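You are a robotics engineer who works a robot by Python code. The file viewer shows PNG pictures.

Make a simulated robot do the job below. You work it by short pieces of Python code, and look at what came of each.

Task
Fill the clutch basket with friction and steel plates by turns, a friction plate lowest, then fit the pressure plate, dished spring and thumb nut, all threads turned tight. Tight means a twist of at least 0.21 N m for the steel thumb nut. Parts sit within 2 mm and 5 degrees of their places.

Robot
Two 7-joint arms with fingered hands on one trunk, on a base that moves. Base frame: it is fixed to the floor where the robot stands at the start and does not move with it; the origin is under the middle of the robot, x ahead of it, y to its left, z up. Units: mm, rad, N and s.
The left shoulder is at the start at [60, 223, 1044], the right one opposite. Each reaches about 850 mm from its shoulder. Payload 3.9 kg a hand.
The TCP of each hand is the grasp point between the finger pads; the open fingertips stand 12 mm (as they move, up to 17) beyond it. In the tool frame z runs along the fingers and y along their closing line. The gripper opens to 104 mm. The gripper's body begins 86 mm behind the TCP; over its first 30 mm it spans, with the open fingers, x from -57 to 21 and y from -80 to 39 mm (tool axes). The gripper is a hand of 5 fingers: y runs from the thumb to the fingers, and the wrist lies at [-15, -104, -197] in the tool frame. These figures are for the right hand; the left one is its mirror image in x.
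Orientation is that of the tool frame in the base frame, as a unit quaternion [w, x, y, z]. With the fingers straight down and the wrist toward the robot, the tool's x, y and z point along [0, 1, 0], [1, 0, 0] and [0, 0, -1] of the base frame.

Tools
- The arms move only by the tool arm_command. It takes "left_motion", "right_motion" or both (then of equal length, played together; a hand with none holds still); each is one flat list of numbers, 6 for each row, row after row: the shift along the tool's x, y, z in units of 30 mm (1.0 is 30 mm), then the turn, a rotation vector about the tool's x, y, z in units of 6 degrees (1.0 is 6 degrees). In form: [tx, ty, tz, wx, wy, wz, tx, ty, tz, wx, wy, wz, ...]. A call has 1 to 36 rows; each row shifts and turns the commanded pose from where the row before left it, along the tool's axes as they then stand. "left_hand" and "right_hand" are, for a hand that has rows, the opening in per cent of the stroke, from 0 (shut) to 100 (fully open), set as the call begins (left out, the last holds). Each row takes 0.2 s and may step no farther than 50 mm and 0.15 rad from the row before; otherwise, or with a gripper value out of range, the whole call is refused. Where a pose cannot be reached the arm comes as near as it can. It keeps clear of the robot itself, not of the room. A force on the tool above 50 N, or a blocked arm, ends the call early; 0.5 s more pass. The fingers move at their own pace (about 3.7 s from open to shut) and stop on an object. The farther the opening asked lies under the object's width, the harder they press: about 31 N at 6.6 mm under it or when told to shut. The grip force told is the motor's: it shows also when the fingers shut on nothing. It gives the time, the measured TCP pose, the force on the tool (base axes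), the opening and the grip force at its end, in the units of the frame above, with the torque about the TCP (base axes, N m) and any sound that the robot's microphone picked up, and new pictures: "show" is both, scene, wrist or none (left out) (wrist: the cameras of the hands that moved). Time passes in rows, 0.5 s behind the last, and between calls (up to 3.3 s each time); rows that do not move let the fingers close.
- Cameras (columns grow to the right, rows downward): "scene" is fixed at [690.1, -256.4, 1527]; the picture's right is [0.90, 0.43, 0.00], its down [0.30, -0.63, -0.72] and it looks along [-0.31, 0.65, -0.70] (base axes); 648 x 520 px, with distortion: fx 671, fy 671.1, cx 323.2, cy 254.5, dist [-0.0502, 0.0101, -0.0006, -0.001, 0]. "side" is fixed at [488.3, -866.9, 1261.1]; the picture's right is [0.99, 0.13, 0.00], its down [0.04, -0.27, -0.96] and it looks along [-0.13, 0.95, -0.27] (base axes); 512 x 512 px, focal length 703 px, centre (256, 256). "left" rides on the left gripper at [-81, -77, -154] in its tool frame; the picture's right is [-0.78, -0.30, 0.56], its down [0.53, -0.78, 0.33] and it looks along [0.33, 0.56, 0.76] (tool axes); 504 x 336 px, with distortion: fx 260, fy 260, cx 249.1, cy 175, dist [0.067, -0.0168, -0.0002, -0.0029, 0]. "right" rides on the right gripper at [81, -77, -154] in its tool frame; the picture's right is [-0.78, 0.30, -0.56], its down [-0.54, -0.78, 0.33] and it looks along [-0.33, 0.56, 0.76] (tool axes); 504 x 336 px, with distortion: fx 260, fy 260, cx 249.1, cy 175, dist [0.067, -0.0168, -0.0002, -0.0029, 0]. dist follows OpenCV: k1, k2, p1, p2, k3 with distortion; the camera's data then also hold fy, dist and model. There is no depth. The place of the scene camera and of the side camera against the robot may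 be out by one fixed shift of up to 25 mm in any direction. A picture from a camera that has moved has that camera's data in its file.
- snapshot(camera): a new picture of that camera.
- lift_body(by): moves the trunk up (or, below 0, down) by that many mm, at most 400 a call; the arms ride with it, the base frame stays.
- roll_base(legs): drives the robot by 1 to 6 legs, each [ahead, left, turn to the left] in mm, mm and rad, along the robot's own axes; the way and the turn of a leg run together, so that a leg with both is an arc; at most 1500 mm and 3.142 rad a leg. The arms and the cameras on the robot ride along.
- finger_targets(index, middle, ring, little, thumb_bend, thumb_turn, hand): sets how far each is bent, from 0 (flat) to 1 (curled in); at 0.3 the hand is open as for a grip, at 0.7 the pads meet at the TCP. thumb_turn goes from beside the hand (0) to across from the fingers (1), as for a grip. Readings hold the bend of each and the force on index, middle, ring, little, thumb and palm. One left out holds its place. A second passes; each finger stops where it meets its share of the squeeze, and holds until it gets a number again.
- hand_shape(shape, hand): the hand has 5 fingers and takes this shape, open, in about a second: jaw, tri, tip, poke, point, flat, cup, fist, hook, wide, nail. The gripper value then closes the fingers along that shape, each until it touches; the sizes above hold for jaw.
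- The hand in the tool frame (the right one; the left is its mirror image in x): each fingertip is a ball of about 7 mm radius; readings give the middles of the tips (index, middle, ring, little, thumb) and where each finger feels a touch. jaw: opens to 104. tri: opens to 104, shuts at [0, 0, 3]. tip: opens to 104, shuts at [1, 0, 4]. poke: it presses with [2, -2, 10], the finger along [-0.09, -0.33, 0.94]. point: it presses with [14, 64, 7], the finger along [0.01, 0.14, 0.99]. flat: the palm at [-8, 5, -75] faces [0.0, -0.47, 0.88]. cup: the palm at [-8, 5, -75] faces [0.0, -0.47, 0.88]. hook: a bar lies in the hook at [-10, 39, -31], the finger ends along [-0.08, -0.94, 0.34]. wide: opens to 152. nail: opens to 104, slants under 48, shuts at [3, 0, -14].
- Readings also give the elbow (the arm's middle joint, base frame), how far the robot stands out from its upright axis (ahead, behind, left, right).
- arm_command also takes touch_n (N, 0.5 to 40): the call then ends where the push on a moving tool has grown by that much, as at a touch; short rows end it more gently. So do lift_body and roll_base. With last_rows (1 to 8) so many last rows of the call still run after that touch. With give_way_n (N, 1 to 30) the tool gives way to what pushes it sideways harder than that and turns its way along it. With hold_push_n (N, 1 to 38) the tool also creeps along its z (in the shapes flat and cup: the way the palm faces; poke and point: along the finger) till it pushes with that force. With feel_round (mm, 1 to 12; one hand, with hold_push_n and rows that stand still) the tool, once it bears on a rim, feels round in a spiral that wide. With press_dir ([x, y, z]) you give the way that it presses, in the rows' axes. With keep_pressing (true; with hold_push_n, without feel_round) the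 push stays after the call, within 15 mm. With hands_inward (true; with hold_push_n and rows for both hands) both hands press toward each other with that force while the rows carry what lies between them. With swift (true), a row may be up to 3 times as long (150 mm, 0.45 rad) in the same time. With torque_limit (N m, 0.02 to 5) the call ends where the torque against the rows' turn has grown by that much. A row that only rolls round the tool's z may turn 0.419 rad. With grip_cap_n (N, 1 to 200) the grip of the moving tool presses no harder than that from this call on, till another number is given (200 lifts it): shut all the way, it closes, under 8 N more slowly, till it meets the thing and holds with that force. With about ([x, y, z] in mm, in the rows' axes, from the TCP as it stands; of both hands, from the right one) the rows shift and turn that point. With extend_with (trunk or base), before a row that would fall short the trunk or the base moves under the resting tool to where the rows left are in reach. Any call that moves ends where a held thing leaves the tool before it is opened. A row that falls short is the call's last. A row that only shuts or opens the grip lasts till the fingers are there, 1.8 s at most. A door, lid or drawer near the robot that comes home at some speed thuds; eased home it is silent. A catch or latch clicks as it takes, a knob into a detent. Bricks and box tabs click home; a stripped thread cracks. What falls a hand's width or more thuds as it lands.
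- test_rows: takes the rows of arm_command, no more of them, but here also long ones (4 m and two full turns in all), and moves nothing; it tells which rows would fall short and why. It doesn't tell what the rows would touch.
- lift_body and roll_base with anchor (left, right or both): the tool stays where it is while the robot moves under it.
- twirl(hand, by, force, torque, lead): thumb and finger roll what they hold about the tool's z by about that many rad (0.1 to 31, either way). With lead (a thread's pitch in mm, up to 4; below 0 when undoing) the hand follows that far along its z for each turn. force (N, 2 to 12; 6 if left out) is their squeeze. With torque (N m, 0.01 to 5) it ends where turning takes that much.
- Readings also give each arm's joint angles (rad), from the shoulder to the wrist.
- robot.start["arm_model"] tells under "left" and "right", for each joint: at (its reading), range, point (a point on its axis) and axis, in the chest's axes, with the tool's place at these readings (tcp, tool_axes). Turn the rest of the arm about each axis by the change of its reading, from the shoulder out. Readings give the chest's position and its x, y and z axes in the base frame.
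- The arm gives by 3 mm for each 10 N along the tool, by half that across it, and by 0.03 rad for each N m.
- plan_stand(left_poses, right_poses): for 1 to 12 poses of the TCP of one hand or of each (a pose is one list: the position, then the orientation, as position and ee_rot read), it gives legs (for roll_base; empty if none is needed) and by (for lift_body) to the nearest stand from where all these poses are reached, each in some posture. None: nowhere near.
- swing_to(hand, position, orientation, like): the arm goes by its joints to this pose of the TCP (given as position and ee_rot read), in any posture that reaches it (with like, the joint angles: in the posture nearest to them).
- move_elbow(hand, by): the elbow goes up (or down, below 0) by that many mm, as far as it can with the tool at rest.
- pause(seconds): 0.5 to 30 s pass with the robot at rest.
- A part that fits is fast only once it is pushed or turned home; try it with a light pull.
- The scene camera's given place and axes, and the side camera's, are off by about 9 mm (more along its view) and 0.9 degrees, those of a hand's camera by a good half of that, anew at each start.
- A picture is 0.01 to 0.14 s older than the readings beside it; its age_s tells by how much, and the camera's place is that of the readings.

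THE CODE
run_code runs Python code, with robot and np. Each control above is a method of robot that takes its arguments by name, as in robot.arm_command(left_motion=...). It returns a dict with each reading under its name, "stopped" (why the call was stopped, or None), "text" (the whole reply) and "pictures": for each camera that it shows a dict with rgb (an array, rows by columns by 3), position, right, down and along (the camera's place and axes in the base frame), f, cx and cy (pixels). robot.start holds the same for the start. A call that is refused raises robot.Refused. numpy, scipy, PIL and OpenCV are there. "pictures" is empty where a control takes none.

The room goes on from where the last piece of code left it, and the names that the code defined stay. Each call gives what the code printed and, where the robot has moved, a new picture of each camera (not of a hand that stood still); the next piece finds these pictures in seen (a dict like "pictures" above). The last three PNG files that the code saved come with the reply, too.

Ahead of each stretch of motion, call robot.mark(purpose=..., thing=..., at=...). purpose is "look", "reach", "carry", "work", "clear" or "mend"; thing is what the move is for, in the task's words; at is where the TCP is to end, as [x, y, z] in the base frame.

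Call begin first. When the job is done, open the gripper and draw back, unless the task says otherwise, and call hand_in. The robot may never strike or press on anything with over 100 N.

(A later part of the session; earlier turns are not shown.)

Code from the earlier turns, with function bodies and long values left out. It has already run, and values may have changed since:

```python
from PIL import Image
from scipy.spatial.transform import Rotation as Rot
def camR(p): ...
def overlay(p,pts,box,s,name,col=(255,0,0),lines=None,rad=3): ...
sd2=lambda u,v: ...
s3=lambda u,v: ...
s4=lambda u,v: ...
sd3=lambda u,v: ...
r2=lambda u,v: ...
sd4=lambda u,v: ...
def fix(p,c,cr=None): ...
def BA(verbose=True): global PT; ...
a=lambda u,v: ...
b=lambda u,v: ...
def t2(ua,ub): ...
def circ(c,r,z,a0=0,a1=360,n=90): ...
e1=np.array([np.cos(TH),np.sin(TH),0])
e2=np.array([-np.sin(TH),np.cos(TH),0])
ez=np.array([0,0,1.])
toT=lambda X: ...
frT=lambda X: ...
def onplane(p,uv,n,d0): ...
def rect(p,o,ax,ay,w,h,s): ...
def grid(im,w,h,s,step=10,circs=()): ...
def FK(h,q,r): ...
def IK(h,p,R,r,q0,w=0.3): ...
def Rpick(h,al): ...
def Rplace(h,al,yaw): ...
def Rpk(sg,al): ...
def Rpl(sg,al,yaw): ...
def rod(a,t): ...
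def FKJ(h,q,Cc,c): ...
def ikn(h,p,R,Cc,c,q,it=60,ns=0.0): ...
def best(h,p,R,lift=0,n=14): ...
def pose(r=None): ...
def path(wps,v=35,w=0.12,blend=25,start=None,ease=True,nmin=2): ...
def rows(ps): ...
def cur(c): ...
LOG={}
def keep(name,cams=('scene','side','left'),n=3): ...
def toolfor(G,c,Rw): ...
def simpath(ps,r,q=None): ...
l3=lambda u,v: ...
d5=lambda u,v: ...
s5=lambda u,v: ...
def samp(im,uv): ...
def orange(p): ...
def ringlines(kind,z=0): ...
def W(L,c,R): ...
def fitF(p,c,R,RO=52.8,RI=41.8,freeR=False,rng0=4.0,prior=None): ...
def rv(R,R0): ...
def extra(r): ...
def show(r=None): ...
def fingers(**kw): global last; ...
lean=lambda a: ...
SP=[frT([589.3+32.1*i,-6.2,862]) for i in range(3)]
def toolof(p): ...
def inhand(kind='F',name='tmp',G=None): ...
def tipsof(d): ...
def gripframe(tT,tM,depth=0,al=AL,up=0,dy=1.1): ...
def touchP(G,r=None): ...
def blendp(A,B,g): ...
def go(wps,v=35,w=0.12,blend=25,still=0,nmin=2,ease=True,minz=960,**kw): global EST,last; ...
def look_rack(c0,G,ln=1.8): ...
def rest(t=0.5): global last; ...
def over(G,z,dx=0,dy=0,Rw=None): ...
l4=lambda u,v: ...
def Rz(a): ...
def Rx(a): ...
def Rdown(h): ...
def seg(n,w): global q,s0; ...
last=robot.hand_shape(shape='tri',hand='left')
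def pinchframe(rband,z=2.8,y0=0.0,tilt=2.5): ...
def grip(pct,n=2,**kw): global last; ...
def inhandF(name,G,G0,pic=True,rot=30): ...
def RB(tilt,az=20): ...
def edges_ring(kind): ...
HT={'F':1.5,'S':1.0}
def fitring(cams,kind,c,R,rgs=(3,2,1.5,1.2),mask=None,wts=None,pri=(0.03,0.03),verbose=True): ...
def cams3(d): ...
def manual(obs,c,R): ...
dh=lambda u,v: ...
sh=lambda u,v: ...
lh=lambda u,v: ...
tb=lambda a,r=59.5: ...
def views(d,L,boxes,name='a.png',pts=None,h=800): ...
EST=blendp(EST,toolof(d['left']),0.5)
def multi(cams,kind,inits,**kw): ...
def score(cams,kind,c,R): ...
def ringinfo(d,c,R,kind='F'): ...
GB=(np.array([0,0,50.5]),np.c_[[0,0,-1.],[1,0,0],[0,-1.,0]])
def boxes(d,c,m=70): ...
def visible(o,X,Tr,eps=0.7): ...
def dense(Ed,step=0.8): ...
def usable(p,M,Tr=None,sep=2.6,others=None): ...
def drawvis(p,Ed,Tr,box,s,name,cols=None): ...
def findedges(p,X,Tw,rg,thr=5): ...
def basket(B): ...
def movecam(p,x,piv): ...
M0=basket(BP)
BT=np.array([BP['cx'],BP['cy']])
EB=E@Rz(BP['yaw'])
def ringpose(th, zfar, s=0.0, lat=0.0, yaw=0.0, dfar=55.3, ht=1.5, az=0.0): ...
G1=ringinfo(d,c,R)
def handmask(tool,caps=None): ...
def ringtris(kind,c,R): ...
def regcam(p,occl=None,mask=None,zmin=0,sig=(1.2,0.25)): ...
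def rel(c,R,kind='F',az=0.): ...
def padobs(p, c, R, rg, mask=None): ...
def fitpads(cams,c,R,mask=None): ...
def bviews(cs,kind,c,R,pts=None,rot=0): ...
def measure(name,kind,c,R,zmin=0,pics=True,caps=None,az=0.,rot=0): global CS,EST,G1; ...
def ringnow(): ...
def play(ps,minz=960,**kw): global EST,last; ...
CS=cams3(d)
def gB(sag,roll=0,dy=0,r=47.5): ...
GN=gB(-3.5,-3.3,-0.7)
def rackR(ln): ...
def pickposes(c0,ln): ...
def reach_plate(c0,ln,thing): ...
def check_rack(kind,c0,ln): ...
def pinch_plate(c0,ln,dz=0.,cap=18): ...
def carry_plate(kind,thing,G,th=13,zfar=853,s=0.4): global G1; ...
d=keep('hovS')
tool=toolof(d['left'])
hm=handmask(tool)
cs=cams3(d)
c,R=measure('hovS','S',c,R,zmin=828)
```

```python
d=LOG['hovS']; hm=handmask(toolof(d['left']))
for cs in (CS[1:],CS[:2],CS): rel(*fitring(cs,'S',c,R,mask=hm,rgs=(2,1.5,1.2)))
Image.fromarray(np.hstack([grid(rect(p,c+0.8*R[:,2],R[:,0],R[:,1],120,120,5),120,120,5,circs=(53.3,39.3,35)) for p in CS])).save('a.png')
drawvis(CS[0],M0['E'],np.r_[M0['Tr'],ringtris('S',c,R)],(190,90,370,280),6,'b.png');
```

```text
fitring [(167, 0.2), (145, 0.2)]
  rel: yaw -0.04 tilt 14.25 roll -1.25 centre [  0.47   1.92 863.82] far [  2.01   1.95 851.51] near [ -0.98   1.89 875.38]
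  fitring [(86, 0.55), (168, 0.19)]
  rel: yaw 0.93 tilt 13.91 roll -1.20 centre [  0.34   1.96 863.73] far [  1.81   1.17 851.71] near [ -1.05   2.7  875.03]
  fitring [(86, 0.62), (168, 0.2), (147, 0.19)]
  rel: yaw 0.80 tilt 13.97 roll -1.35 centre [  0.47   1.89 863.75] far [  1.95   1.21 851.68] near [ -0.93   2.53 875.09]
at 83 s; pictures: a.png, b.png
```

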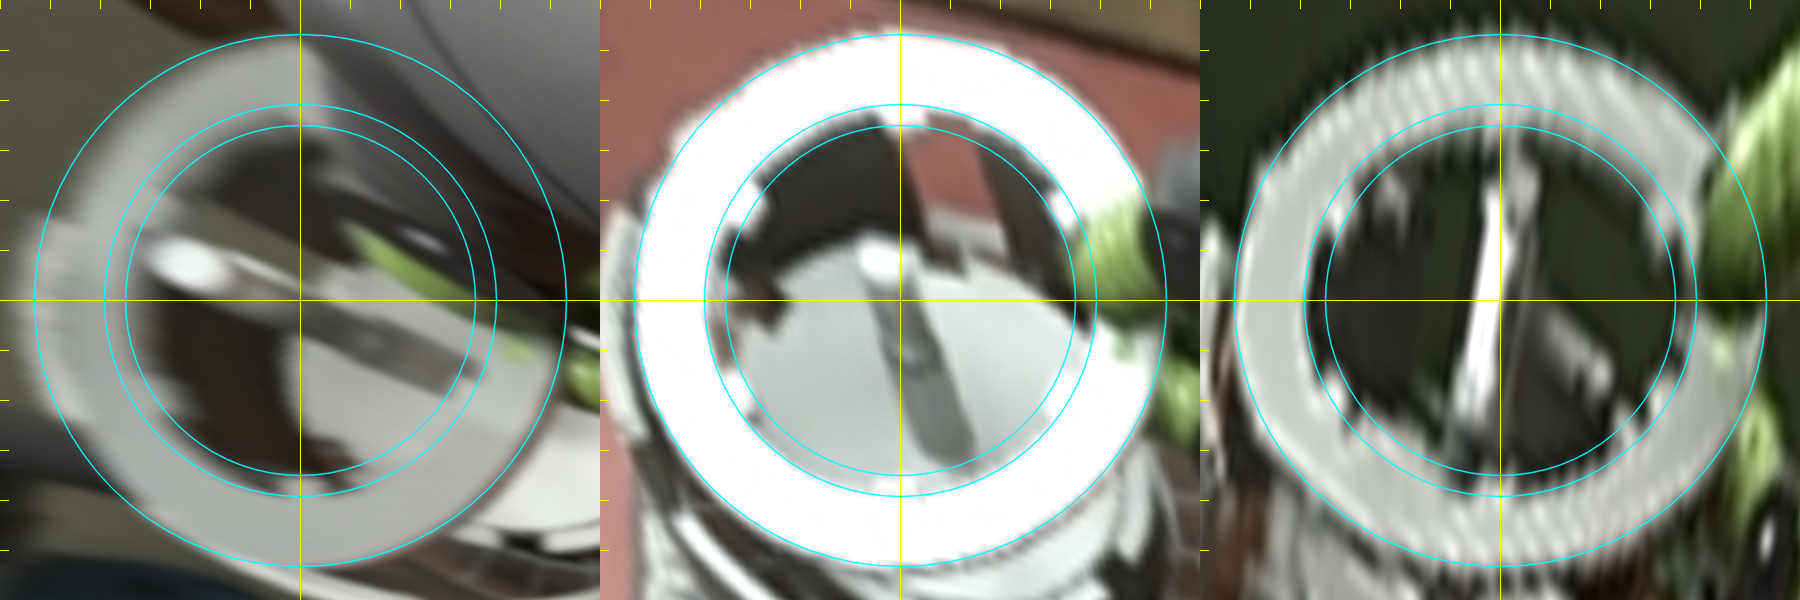

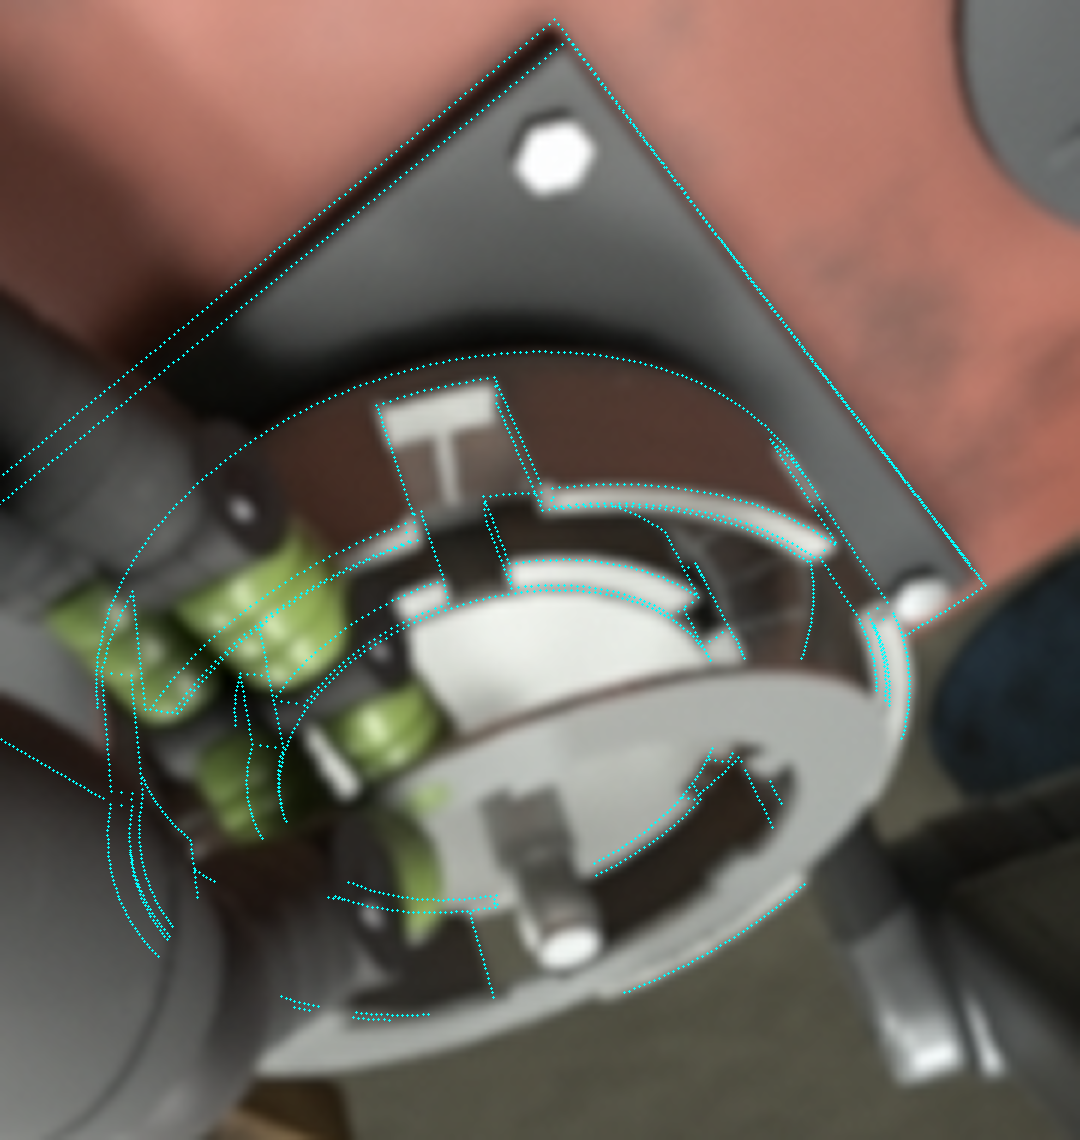

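```python
kwS=dict(dfar=53.3,ht=0.8)
go([toolfor(G1,*ringpose(17,843,0,yaw=0.3,**kwS)), toolfor(G1,*ringpose(24.5,829.8,-1.0,yaw=0.3,**kwS))],v=4,w=0.025,blend=2)
c,R=measure('dip','S',*ringnow(),zmin=828)
```

```text
t 85.5 stop None | p [315.4 259.  874.4] T [384.96 135.51 874.4 ] F [6.6, 3.3, 2.7]  M [0.07, 0.02, 0.0] w 0.2 ff [11.7, 7.0, 0.1, 0.0, 18.5, 0.1]
   >> left_touch: [[-10.2, 2.5, 3.5], [9.4, -0.6, 3.7], -, -, [1.6, -1.1, 3.6]]
   rows 10 errT [ 3.29 -0.78  1.04] [ 0.01 -0.07  0.06] q [ 1.01  0.99 -1.21  1.7   1.66 -1.71  1.  ] elbow [183.7, 487.0, 1092.2] pred [ 182.  489. 1092.]
  regcam n 69 med 0.26 shiftT [ 0.88  0.61 -0.85] [ 0.03 -0.03  0.1 ]
  fitring [(54, 0.57), (86, 0.46), (136, 0.44)]
  rel: yaw 2.29 tilt 22.41 roll -3.70 centre [ -3.78  -4.64 854.25] far [  0.03  -6.48 835.19] near [ -7.37  -2.9  872.17]
at 85 s; pictures: scene, left, side, a.png, b.png, c.png
```

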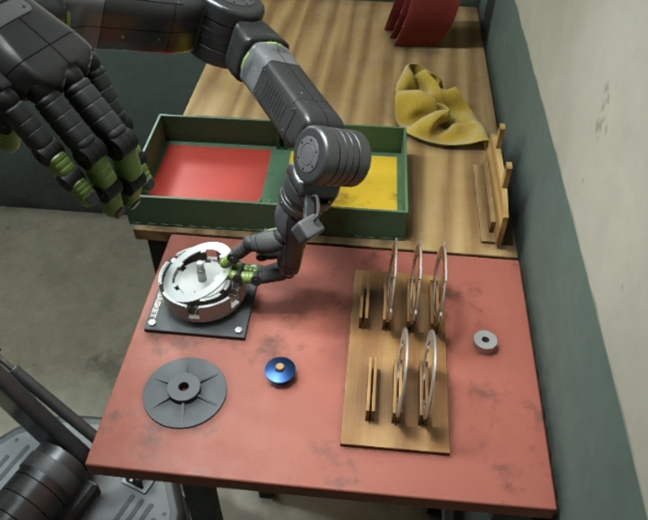

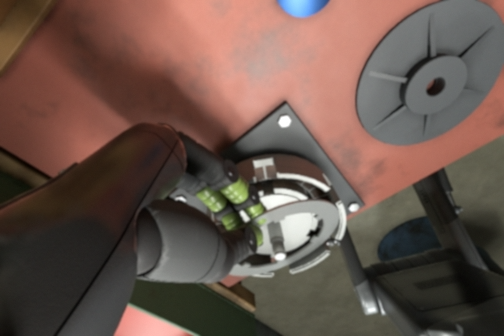

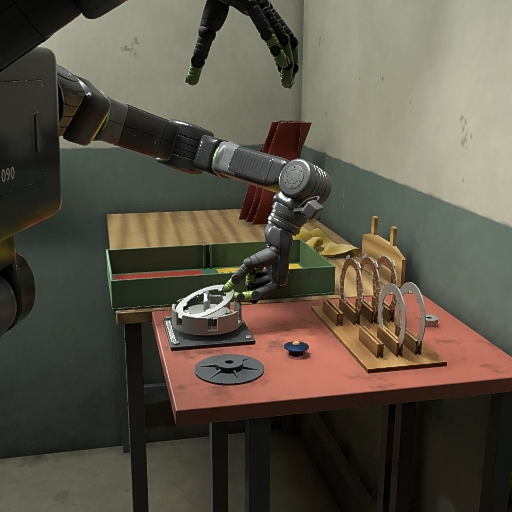

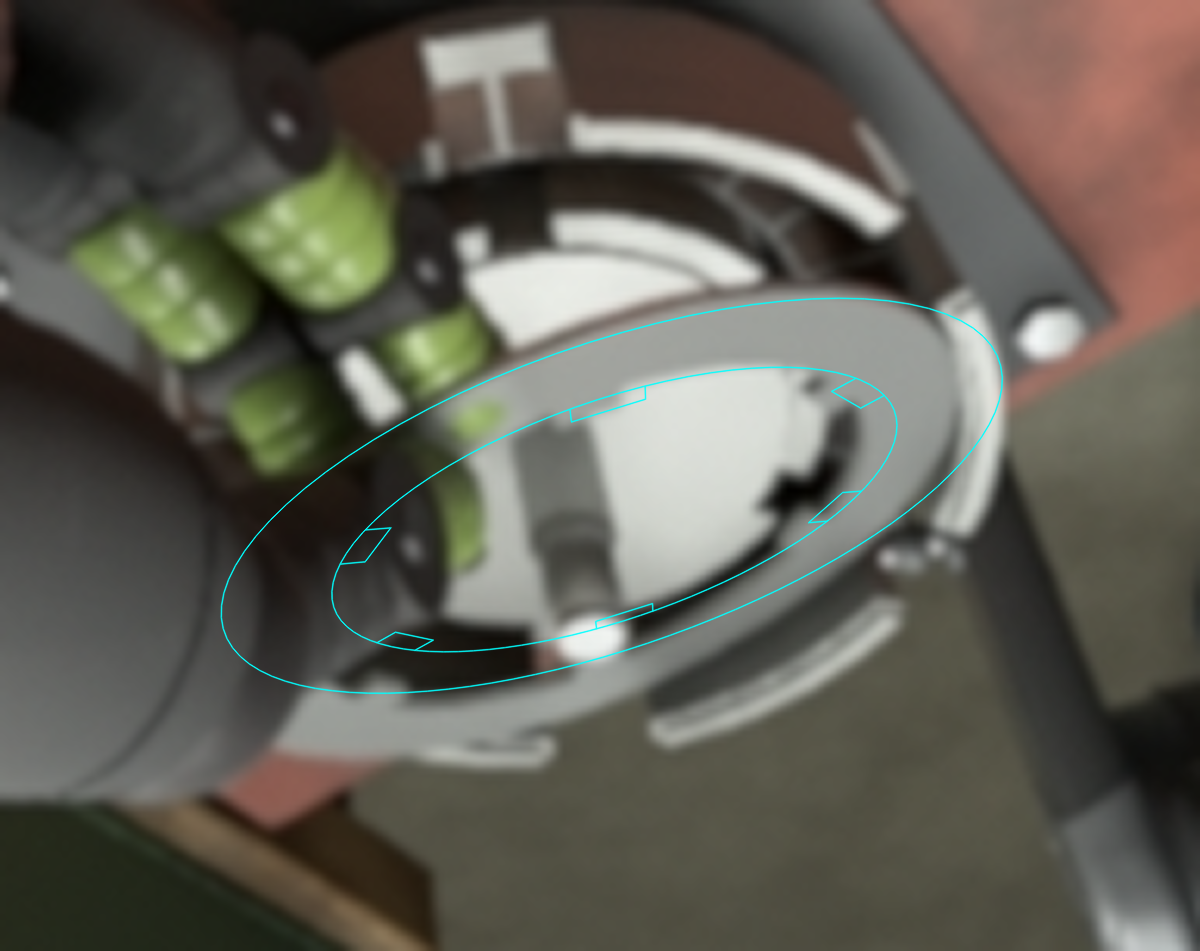

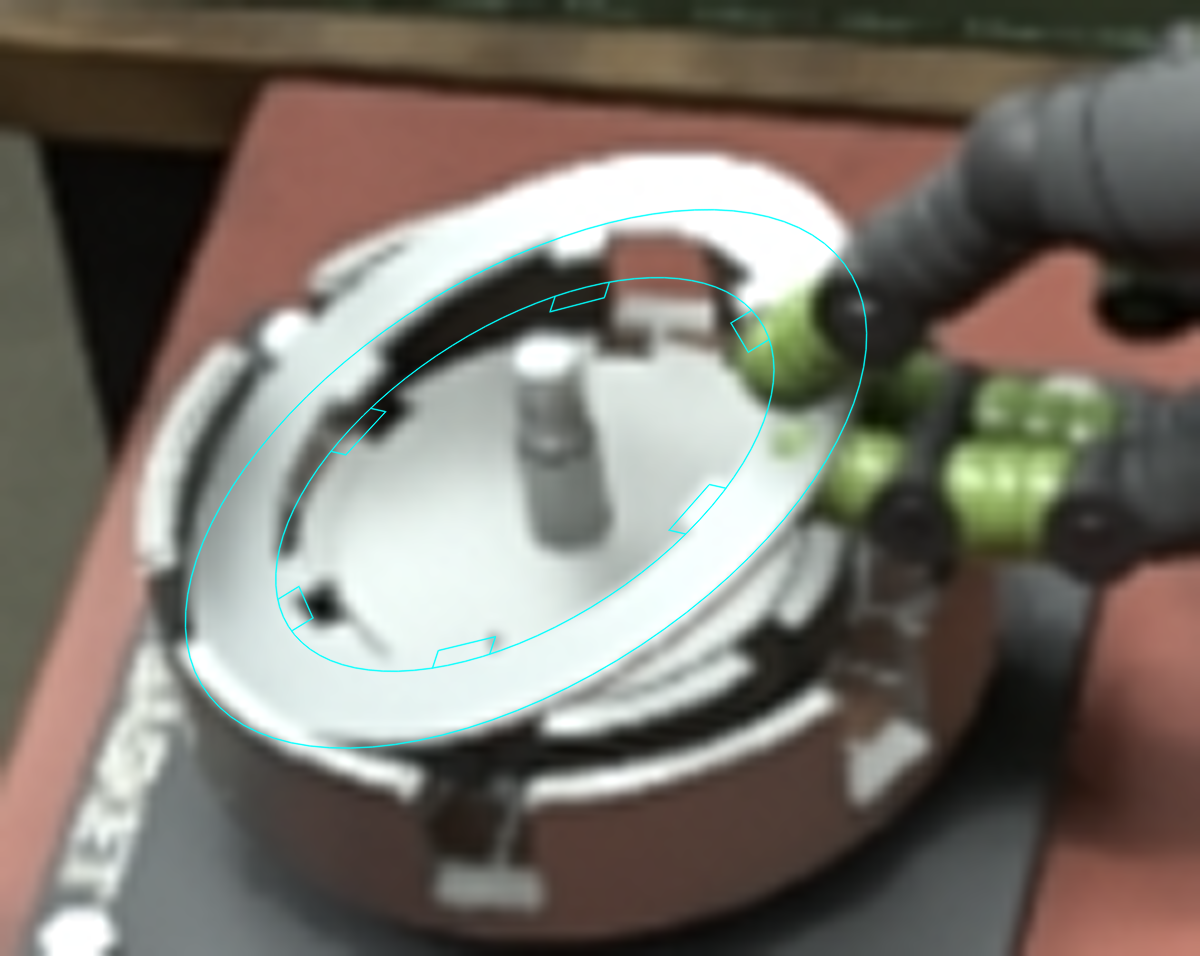

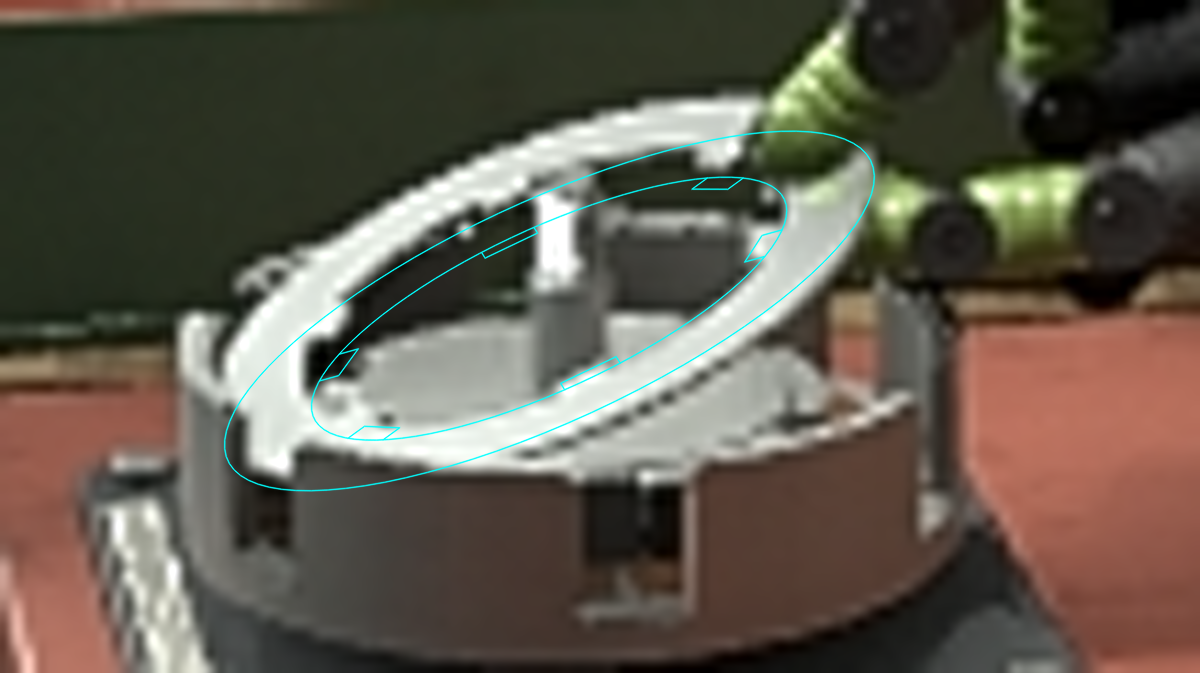

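```python
d=LOG['dip']; tool=toolof(d['left']); hm=handmask(tool)
o=frT([BT[0],BT[1],0])
inits=[(o+EB@[x,y,z], EB@Rz(yw)@Rot.from_rotvec([0,-np.radians(t),0]).as_matrix()@Rx(r)) for x in (-4,-6) for y in (0,2) for z in (854,857) for yw in (0,) for t in (20,24) for r in (0,6)]
c,R=multi(CS[1:],'S',inits,mask=hm); rel(c,R)
c2,R2=fitring(CS,'S',c,R,mask=hm,rgs=(2,1.5,1.2)); rel(c2,R2)
bviews(CS,'S',c,R)
print(toT(tool[0]),last['left_fingertips'])
```

```text
scores [1.38, 1.38, 1.38, 1.38, 1.38, 1.38, 1.38, 1.38, 1.38, 1.38, 1.37, 1.37, 1.36, 1.36, 1.36, 1.36, 1.36, 1.36, 1.36, 1.36, 1.36, 1.36, 1.36, 1.35, 1.35, 1.35, 1.35, 1.34, 1.34, 1.34, 1.33, 0.75]
  rel: yaw -0.96 tilt 20.66 roll 3.93 centre [ -4.03  -0.33 856.51] far [ -0.8    0.45 838.87] near [ -7.06  -1.07 873.09]
  fitring [(89, 0.26), (144, 0.26), (151, 0.22)]
  rel: yaw -0.45 tilt 20.76 roll 3.78 centre [ -3.95  -0.56 856.57] far [ -0.7   -0.2  838.85] near [ -7.    -0.9  873.23]
[384.81 134.2  875.47] [[-8.6, 6.1, 4.3], [9.8, 4.5, 2.8], [26.0, -3.6, -66.1], [37.4, -5.6, -69.8], [0.2, -5.9, 2.3]]
at 85 s; pictures: a.png, b.png, c.png
```

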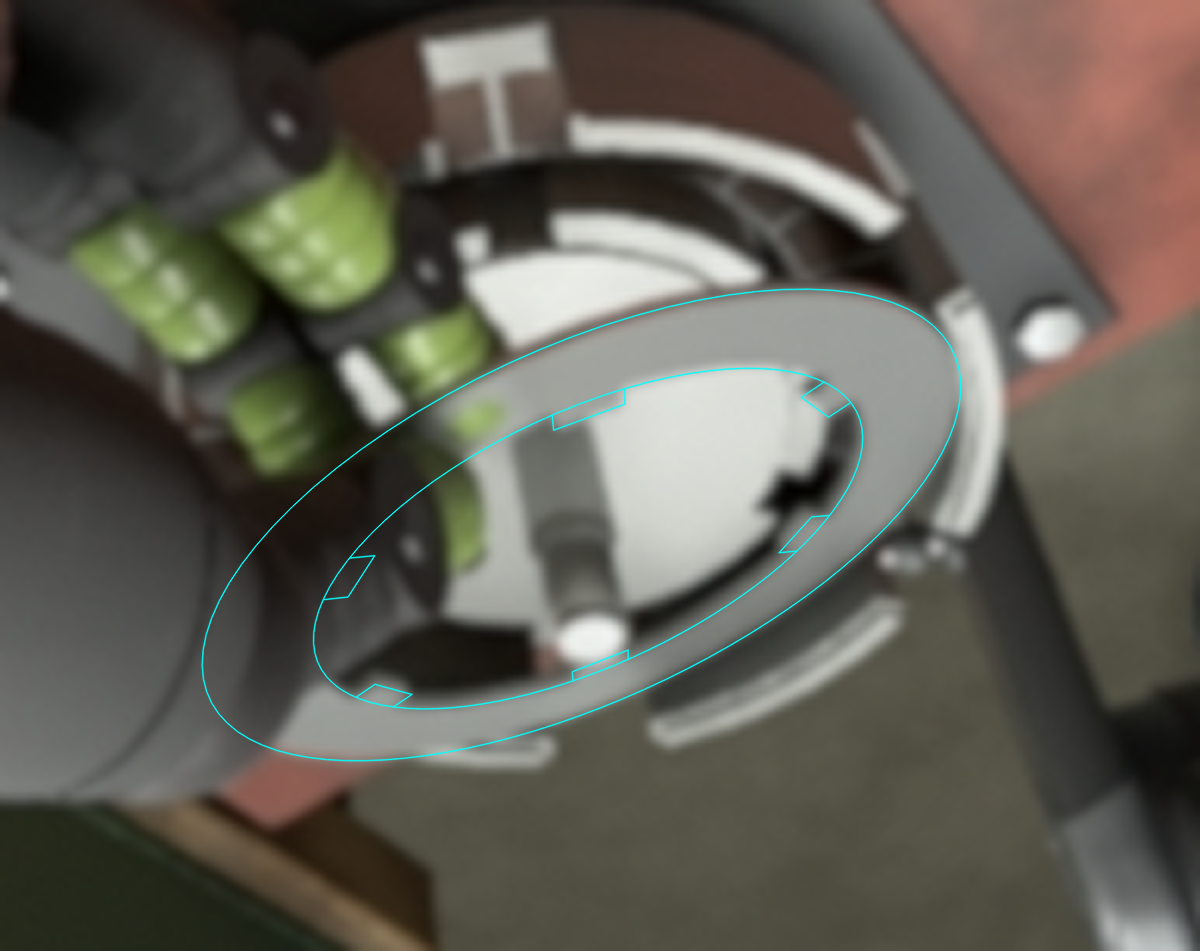

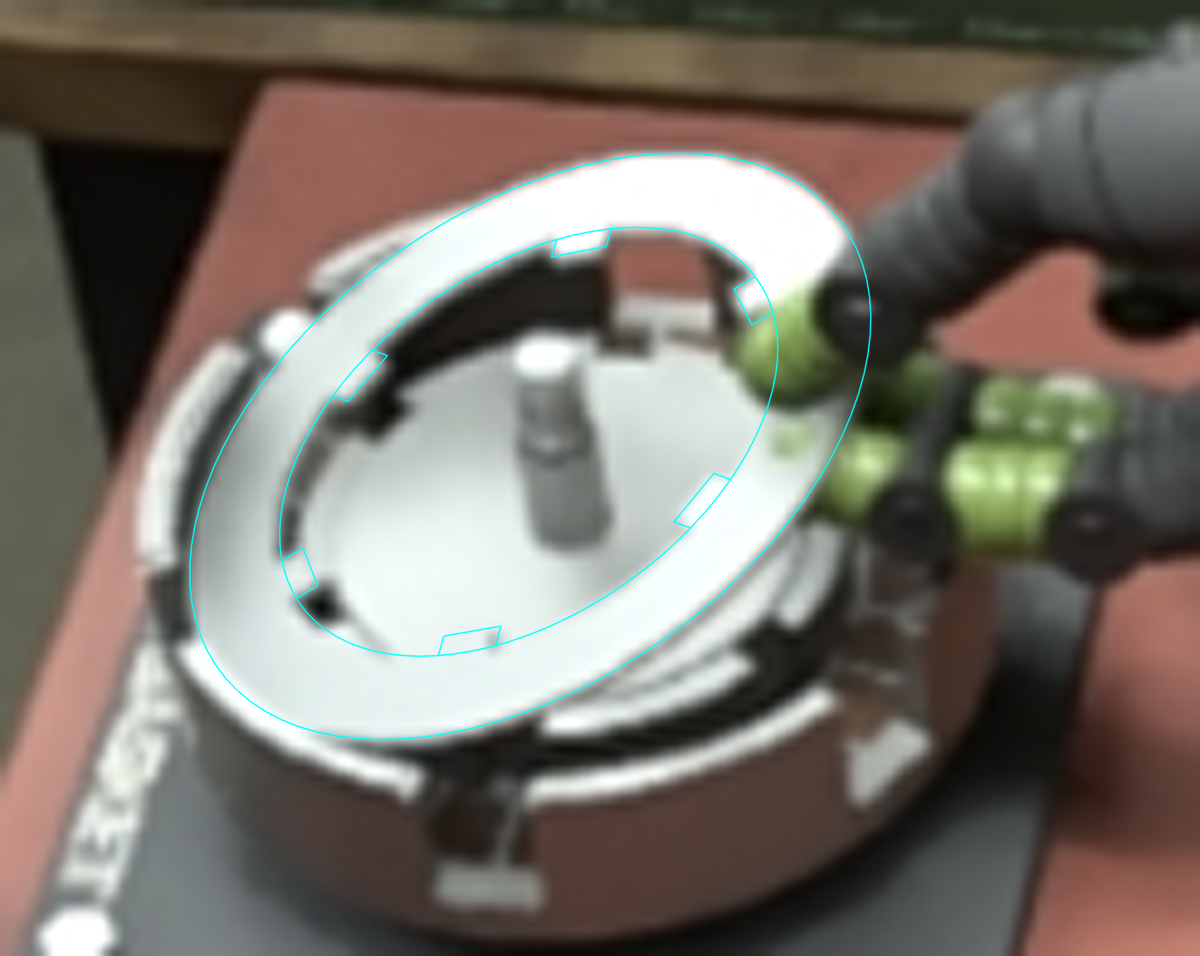

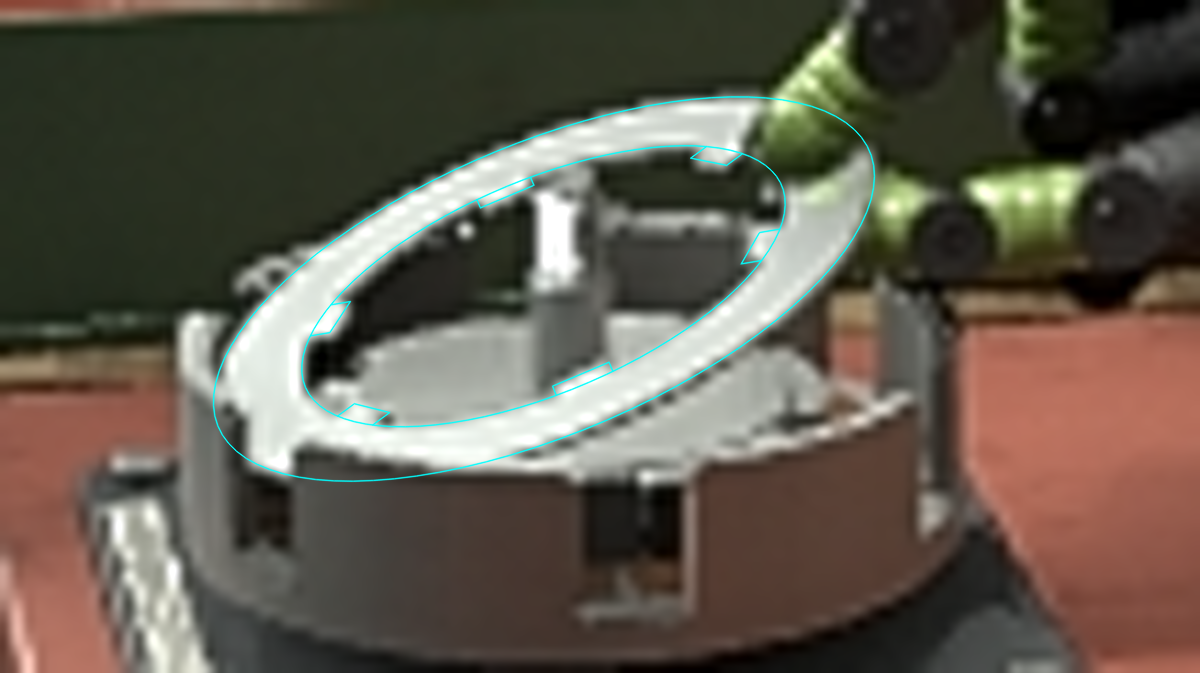

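```python
def tiltabout(P,deg,piv_,d=(0,0,0)):
    Q=Rot.from_rotvec(-np.radians(deg)*e2).as_matrix()
    return piv_+Q@(P[0]-piv_)+frT(d),Q@P[1]
print(frT([1,0,0]))
pin=EST[0]+3*EST[1][:,2]
c,R=blendp((c,R),(c2,R2),0.5)
go([tiltabout(EST,0.5,pin,(2.0,0.3,0)),tiltabout(EST,2.0,pin,(2.0,0.4,-1.0))],v=1.5,w=0.02,blend=0,still=2)
def meas2(name,kind,c,R,zmin=828,dt=(0,2.5),dr=(0,-4)):
    global CS
    d=keep(name); Lc,Sc,Dc=cams3(d); tool=toolof(d['left']); hm=handmask(tool); pn=c+47*R[:,0]
    inits=[]
    for a in dt:
        for b_ in dr:
            cc,RR=tiltabout((c,R@Rx(b_)),a,pn); inits.append((cc,RR))
    c,R=multi([Sc,Dc],kind,inits,mask=hm); rel(c,R)
    L2=regcam(Lc,ringtris(kind,c,R),hm,zmin); CS=[L2,Sc,Dc]
    c2,R2=fitring(CS,kind,c,R,mask=hm,rgs=(2,1.5,1.2)); rel(c2,R2)
    c,R=blendp((c,R),(c2,R2),0.5); bviews(CS,kind,c,R); print('  tool',toT(tool[0]),last['left_fingertips'])
    return c,R
c,R=meas2('dip2','S',c,R)
```

```text
[0.94 0.34 0.  ]
t 86.7 stop None | p [316.7 259.5 871.5] T [386.35 135.53 871.5 ] F [6.0, 1.2, 1.7] [5.49, 1.47, 1.93] M [0.01, 0.03, 0.03] w 0.2 ff [10.8, 7.4, 0.0, 0.1, 18.2, 0.0]
   >> left_touch: [[-10.5, 2.5, 2.6], [8.3, 1.4, 3.5], -, -, [0.4, -1.4, 2.8]]
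   rows 6 errT [ 0.87 -0.31 -1.88] [ 0.35 -0.03 -0.11] q [ 1.01  1.   -1.21  1.73  1.63 -1.7   1.02] elbow [181.5, 490.2, 1093.6] pred [ 183.  488. 1093.]
  scores [1.37, 1.37, 1.37, 1.36]
  rel: yaw -1.43 tilt 19.93 roll 3.73 centre [ -4.01  -0.55 855.55] far [ -1.     0.62 838.5 ] near [ -6.84  -1.65 871.57]
  regcam n 66 med 0.25 shiftT [ 0.07 -0.63 -1.79] [-0.18 -0.07 -0.08]
  fitring [(95, 0.41), (145, 0.2), (152, 0.21)]
  rel: yaw -1.14 tilt 20.28 roll 3.78 centre [ -3.91  -0.89 855.53] far [ -0.8    0.05 838.2 ] near [ -6.83  -1.77 871.82]
  tool [385.43 135.7  873.62] [[-8.6, 6.1, 4.3], [9.8, 4.5, 2.8], [26.0, -3.6, -66.1], [37.4, -5.6, -69.8], [1.3, -5.4, 1.5]]
at 87 s; pictures: scene, side, a.png, b.png, c.png
```

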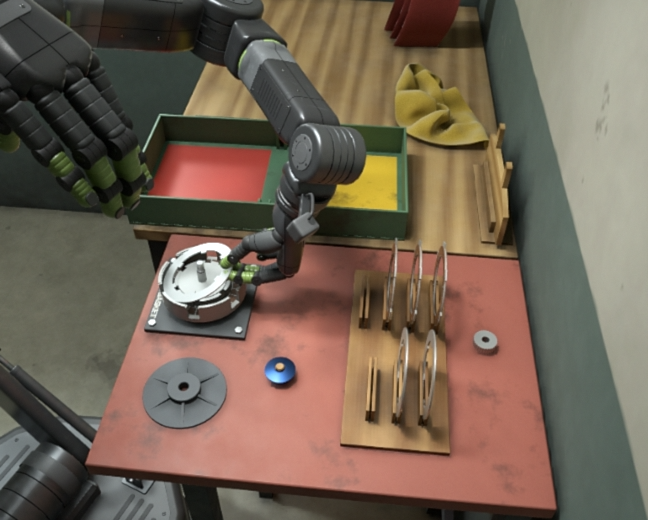

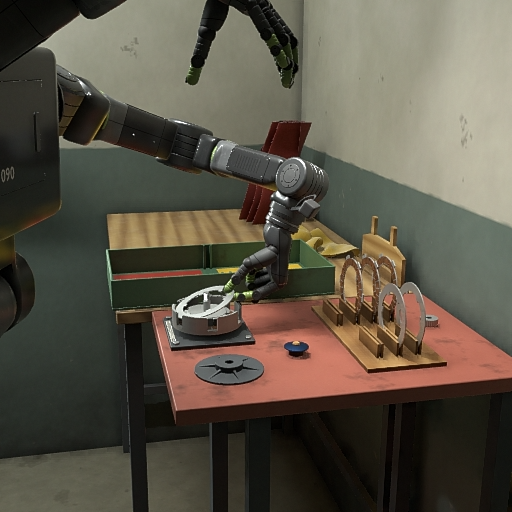

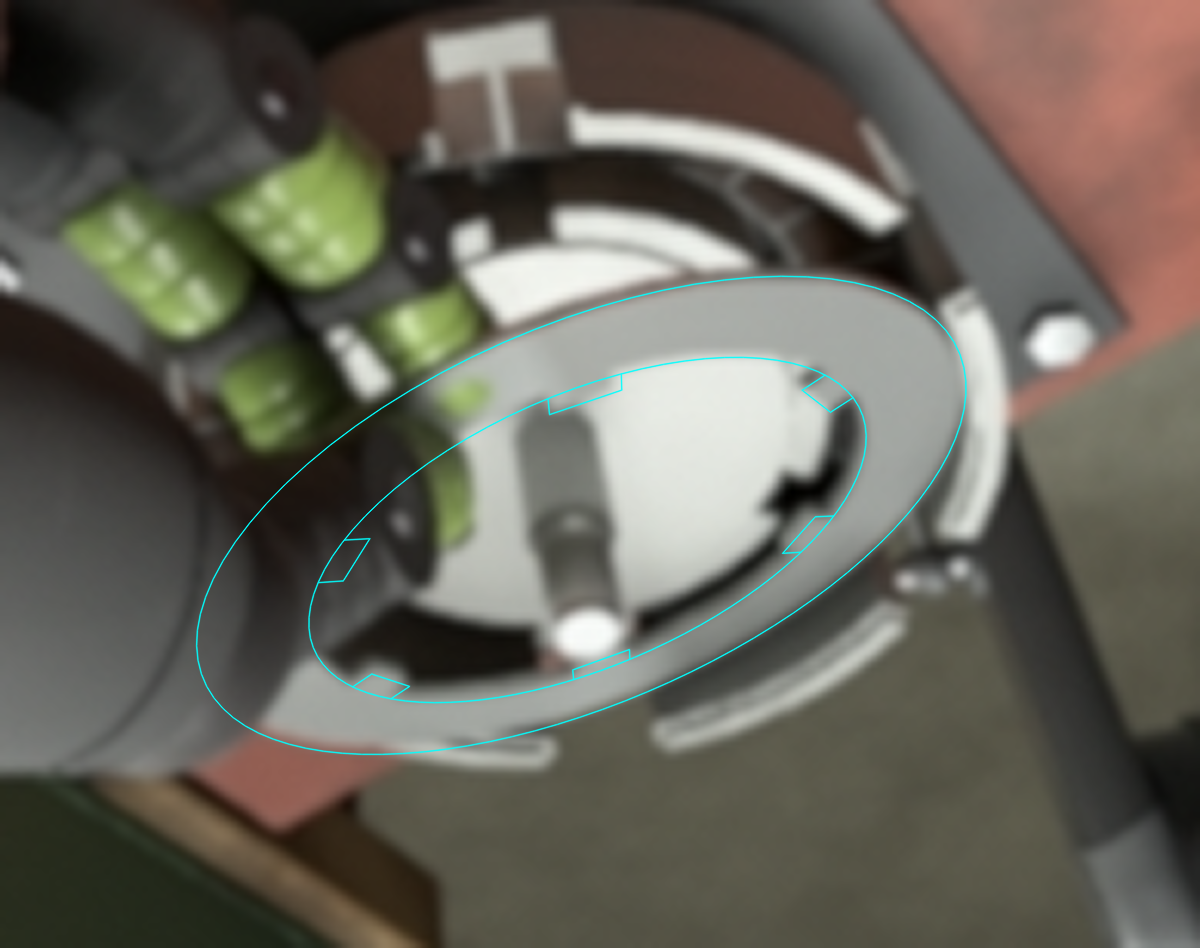

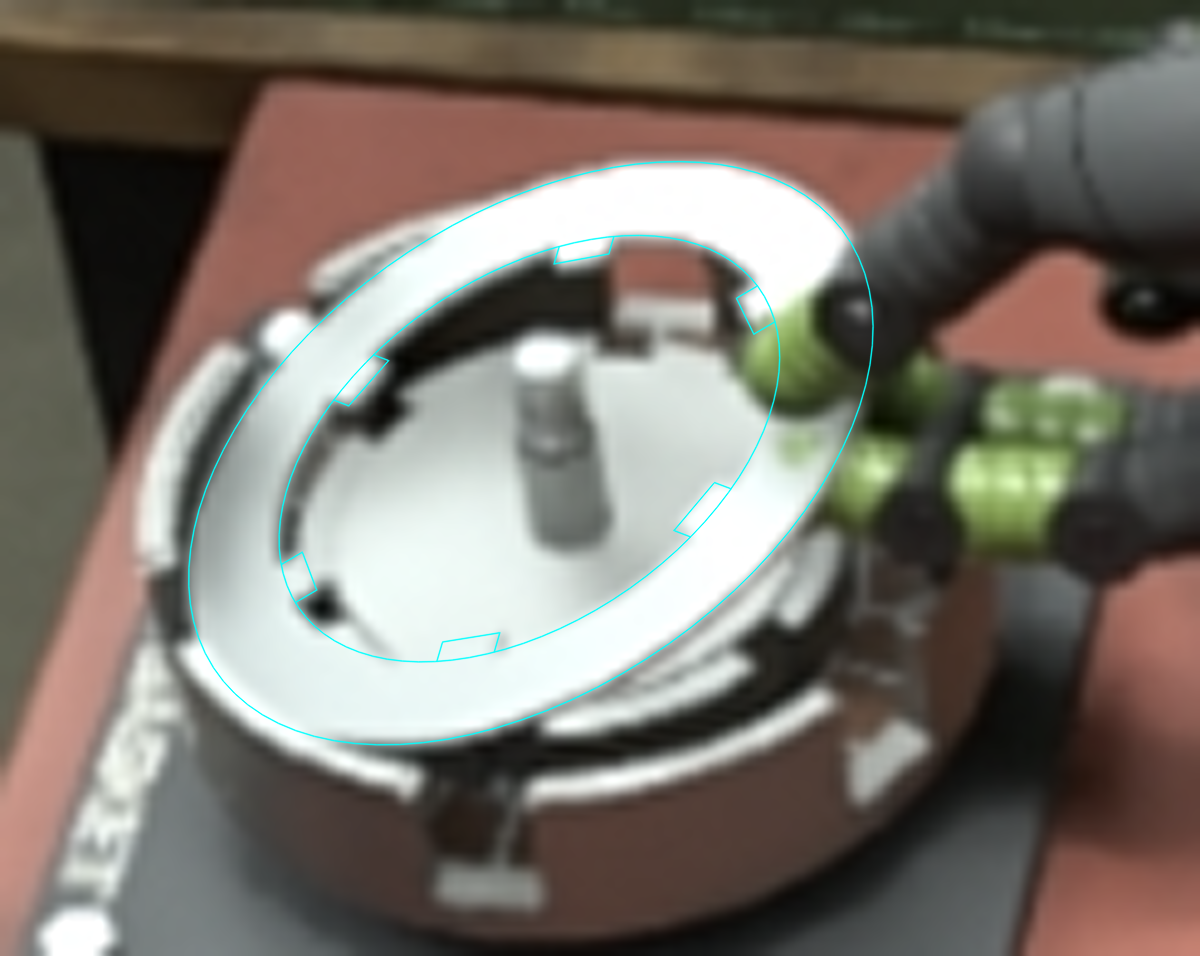

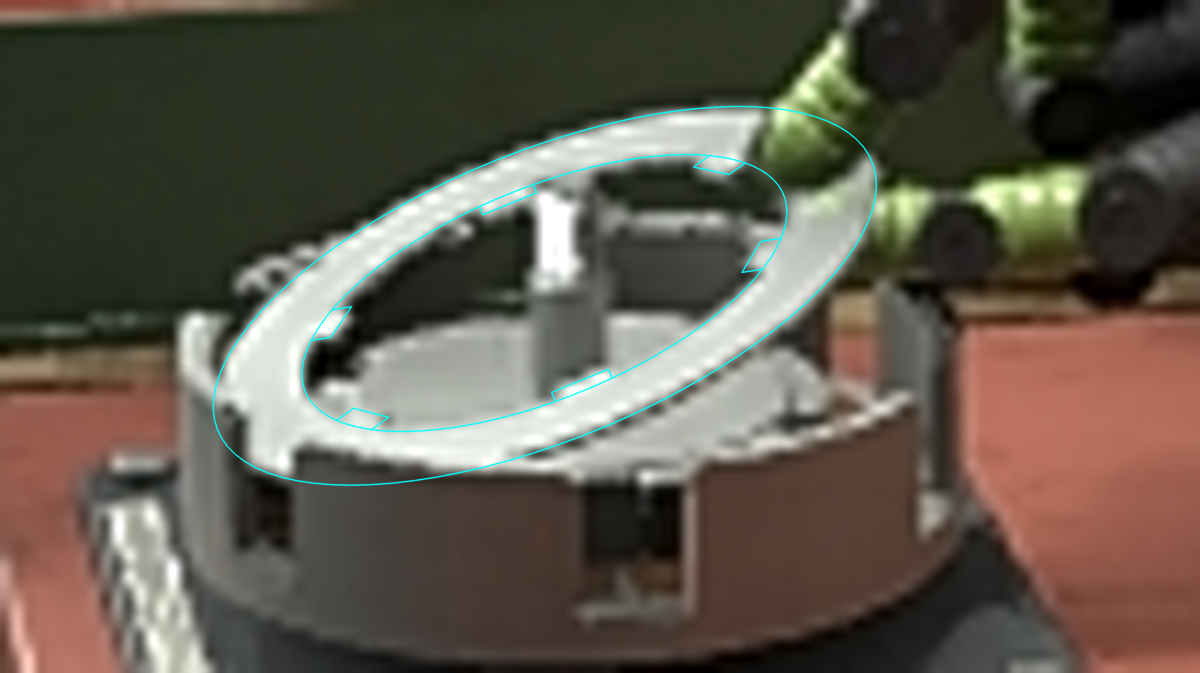

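```python
pin=EST[0]+3*EST[1][:,2]
go([tiltabout(EST,0,pin,(2.5,1.5,0))],v=2,w=0.02,blend=0,still=2)
c,R=meas2('dip3','S',c,R)
```

```text
t 87.6 stop None | p [315.1 259.5 871.2] T [384.85 136.08 871.2 ] F [-1.1, -0.9, 3.4] [-0.76, -1.12, 3.32] M [0.06, -0.09, -0.01] w 0.2 ff [8.3, 13.4, 0.1, 0.1, 17.5, 0.0]
   >> left_touch: [[-9.3, 1.4, 2.7], [9.6, 0.9, 2.9], -, -, [0.9, -0.6, 3.1]]
   rows 4 errT [-3.48 -1.14 -1.43] [ 0.13 -0.   -0.2 ] q [ 1.01  1.   -1.21  1.72  1.64 -1.7   1.  ] elbow [182.9, 486.6, 1093.5] pred [ 183.  488. 1093.]
  scores [1.2, 1.2, 0.8, 0.75]
  rel: yaw -0.75 tilt 24.96 roll -0.51 centre [ -2.98   0.15 851.9 ] far [  1.7    0.74 830.8 ] near [ -7.37  -0.4  871.73]
  regcam n 75 med 0.29 shiftT [ 0.27 -0.71 -0.96] [-0.15 -0.06 -0.1 ]
  fitring [(90, 0.31), (139, 0.23), (145, 0.3)]
  rel: yaw -0.21 tilt 24.88 roll -0.78 centre [ -2.96   0.61 851.43] far [  1.68   0.78 830.4 ] near [ -7.33   0.45 871.21]
  tool [384.95 137.09 872.85] [[-8.9, 4.5, 2.6], [9.8, 4.5, 2.8], [26.0, -3.6, -66.1], [37.4, -5.6, -69.8], [1.6, -6.3, 3.0]]
at 88 s; pictures: scene, side, a.png, b.png, c.png
```

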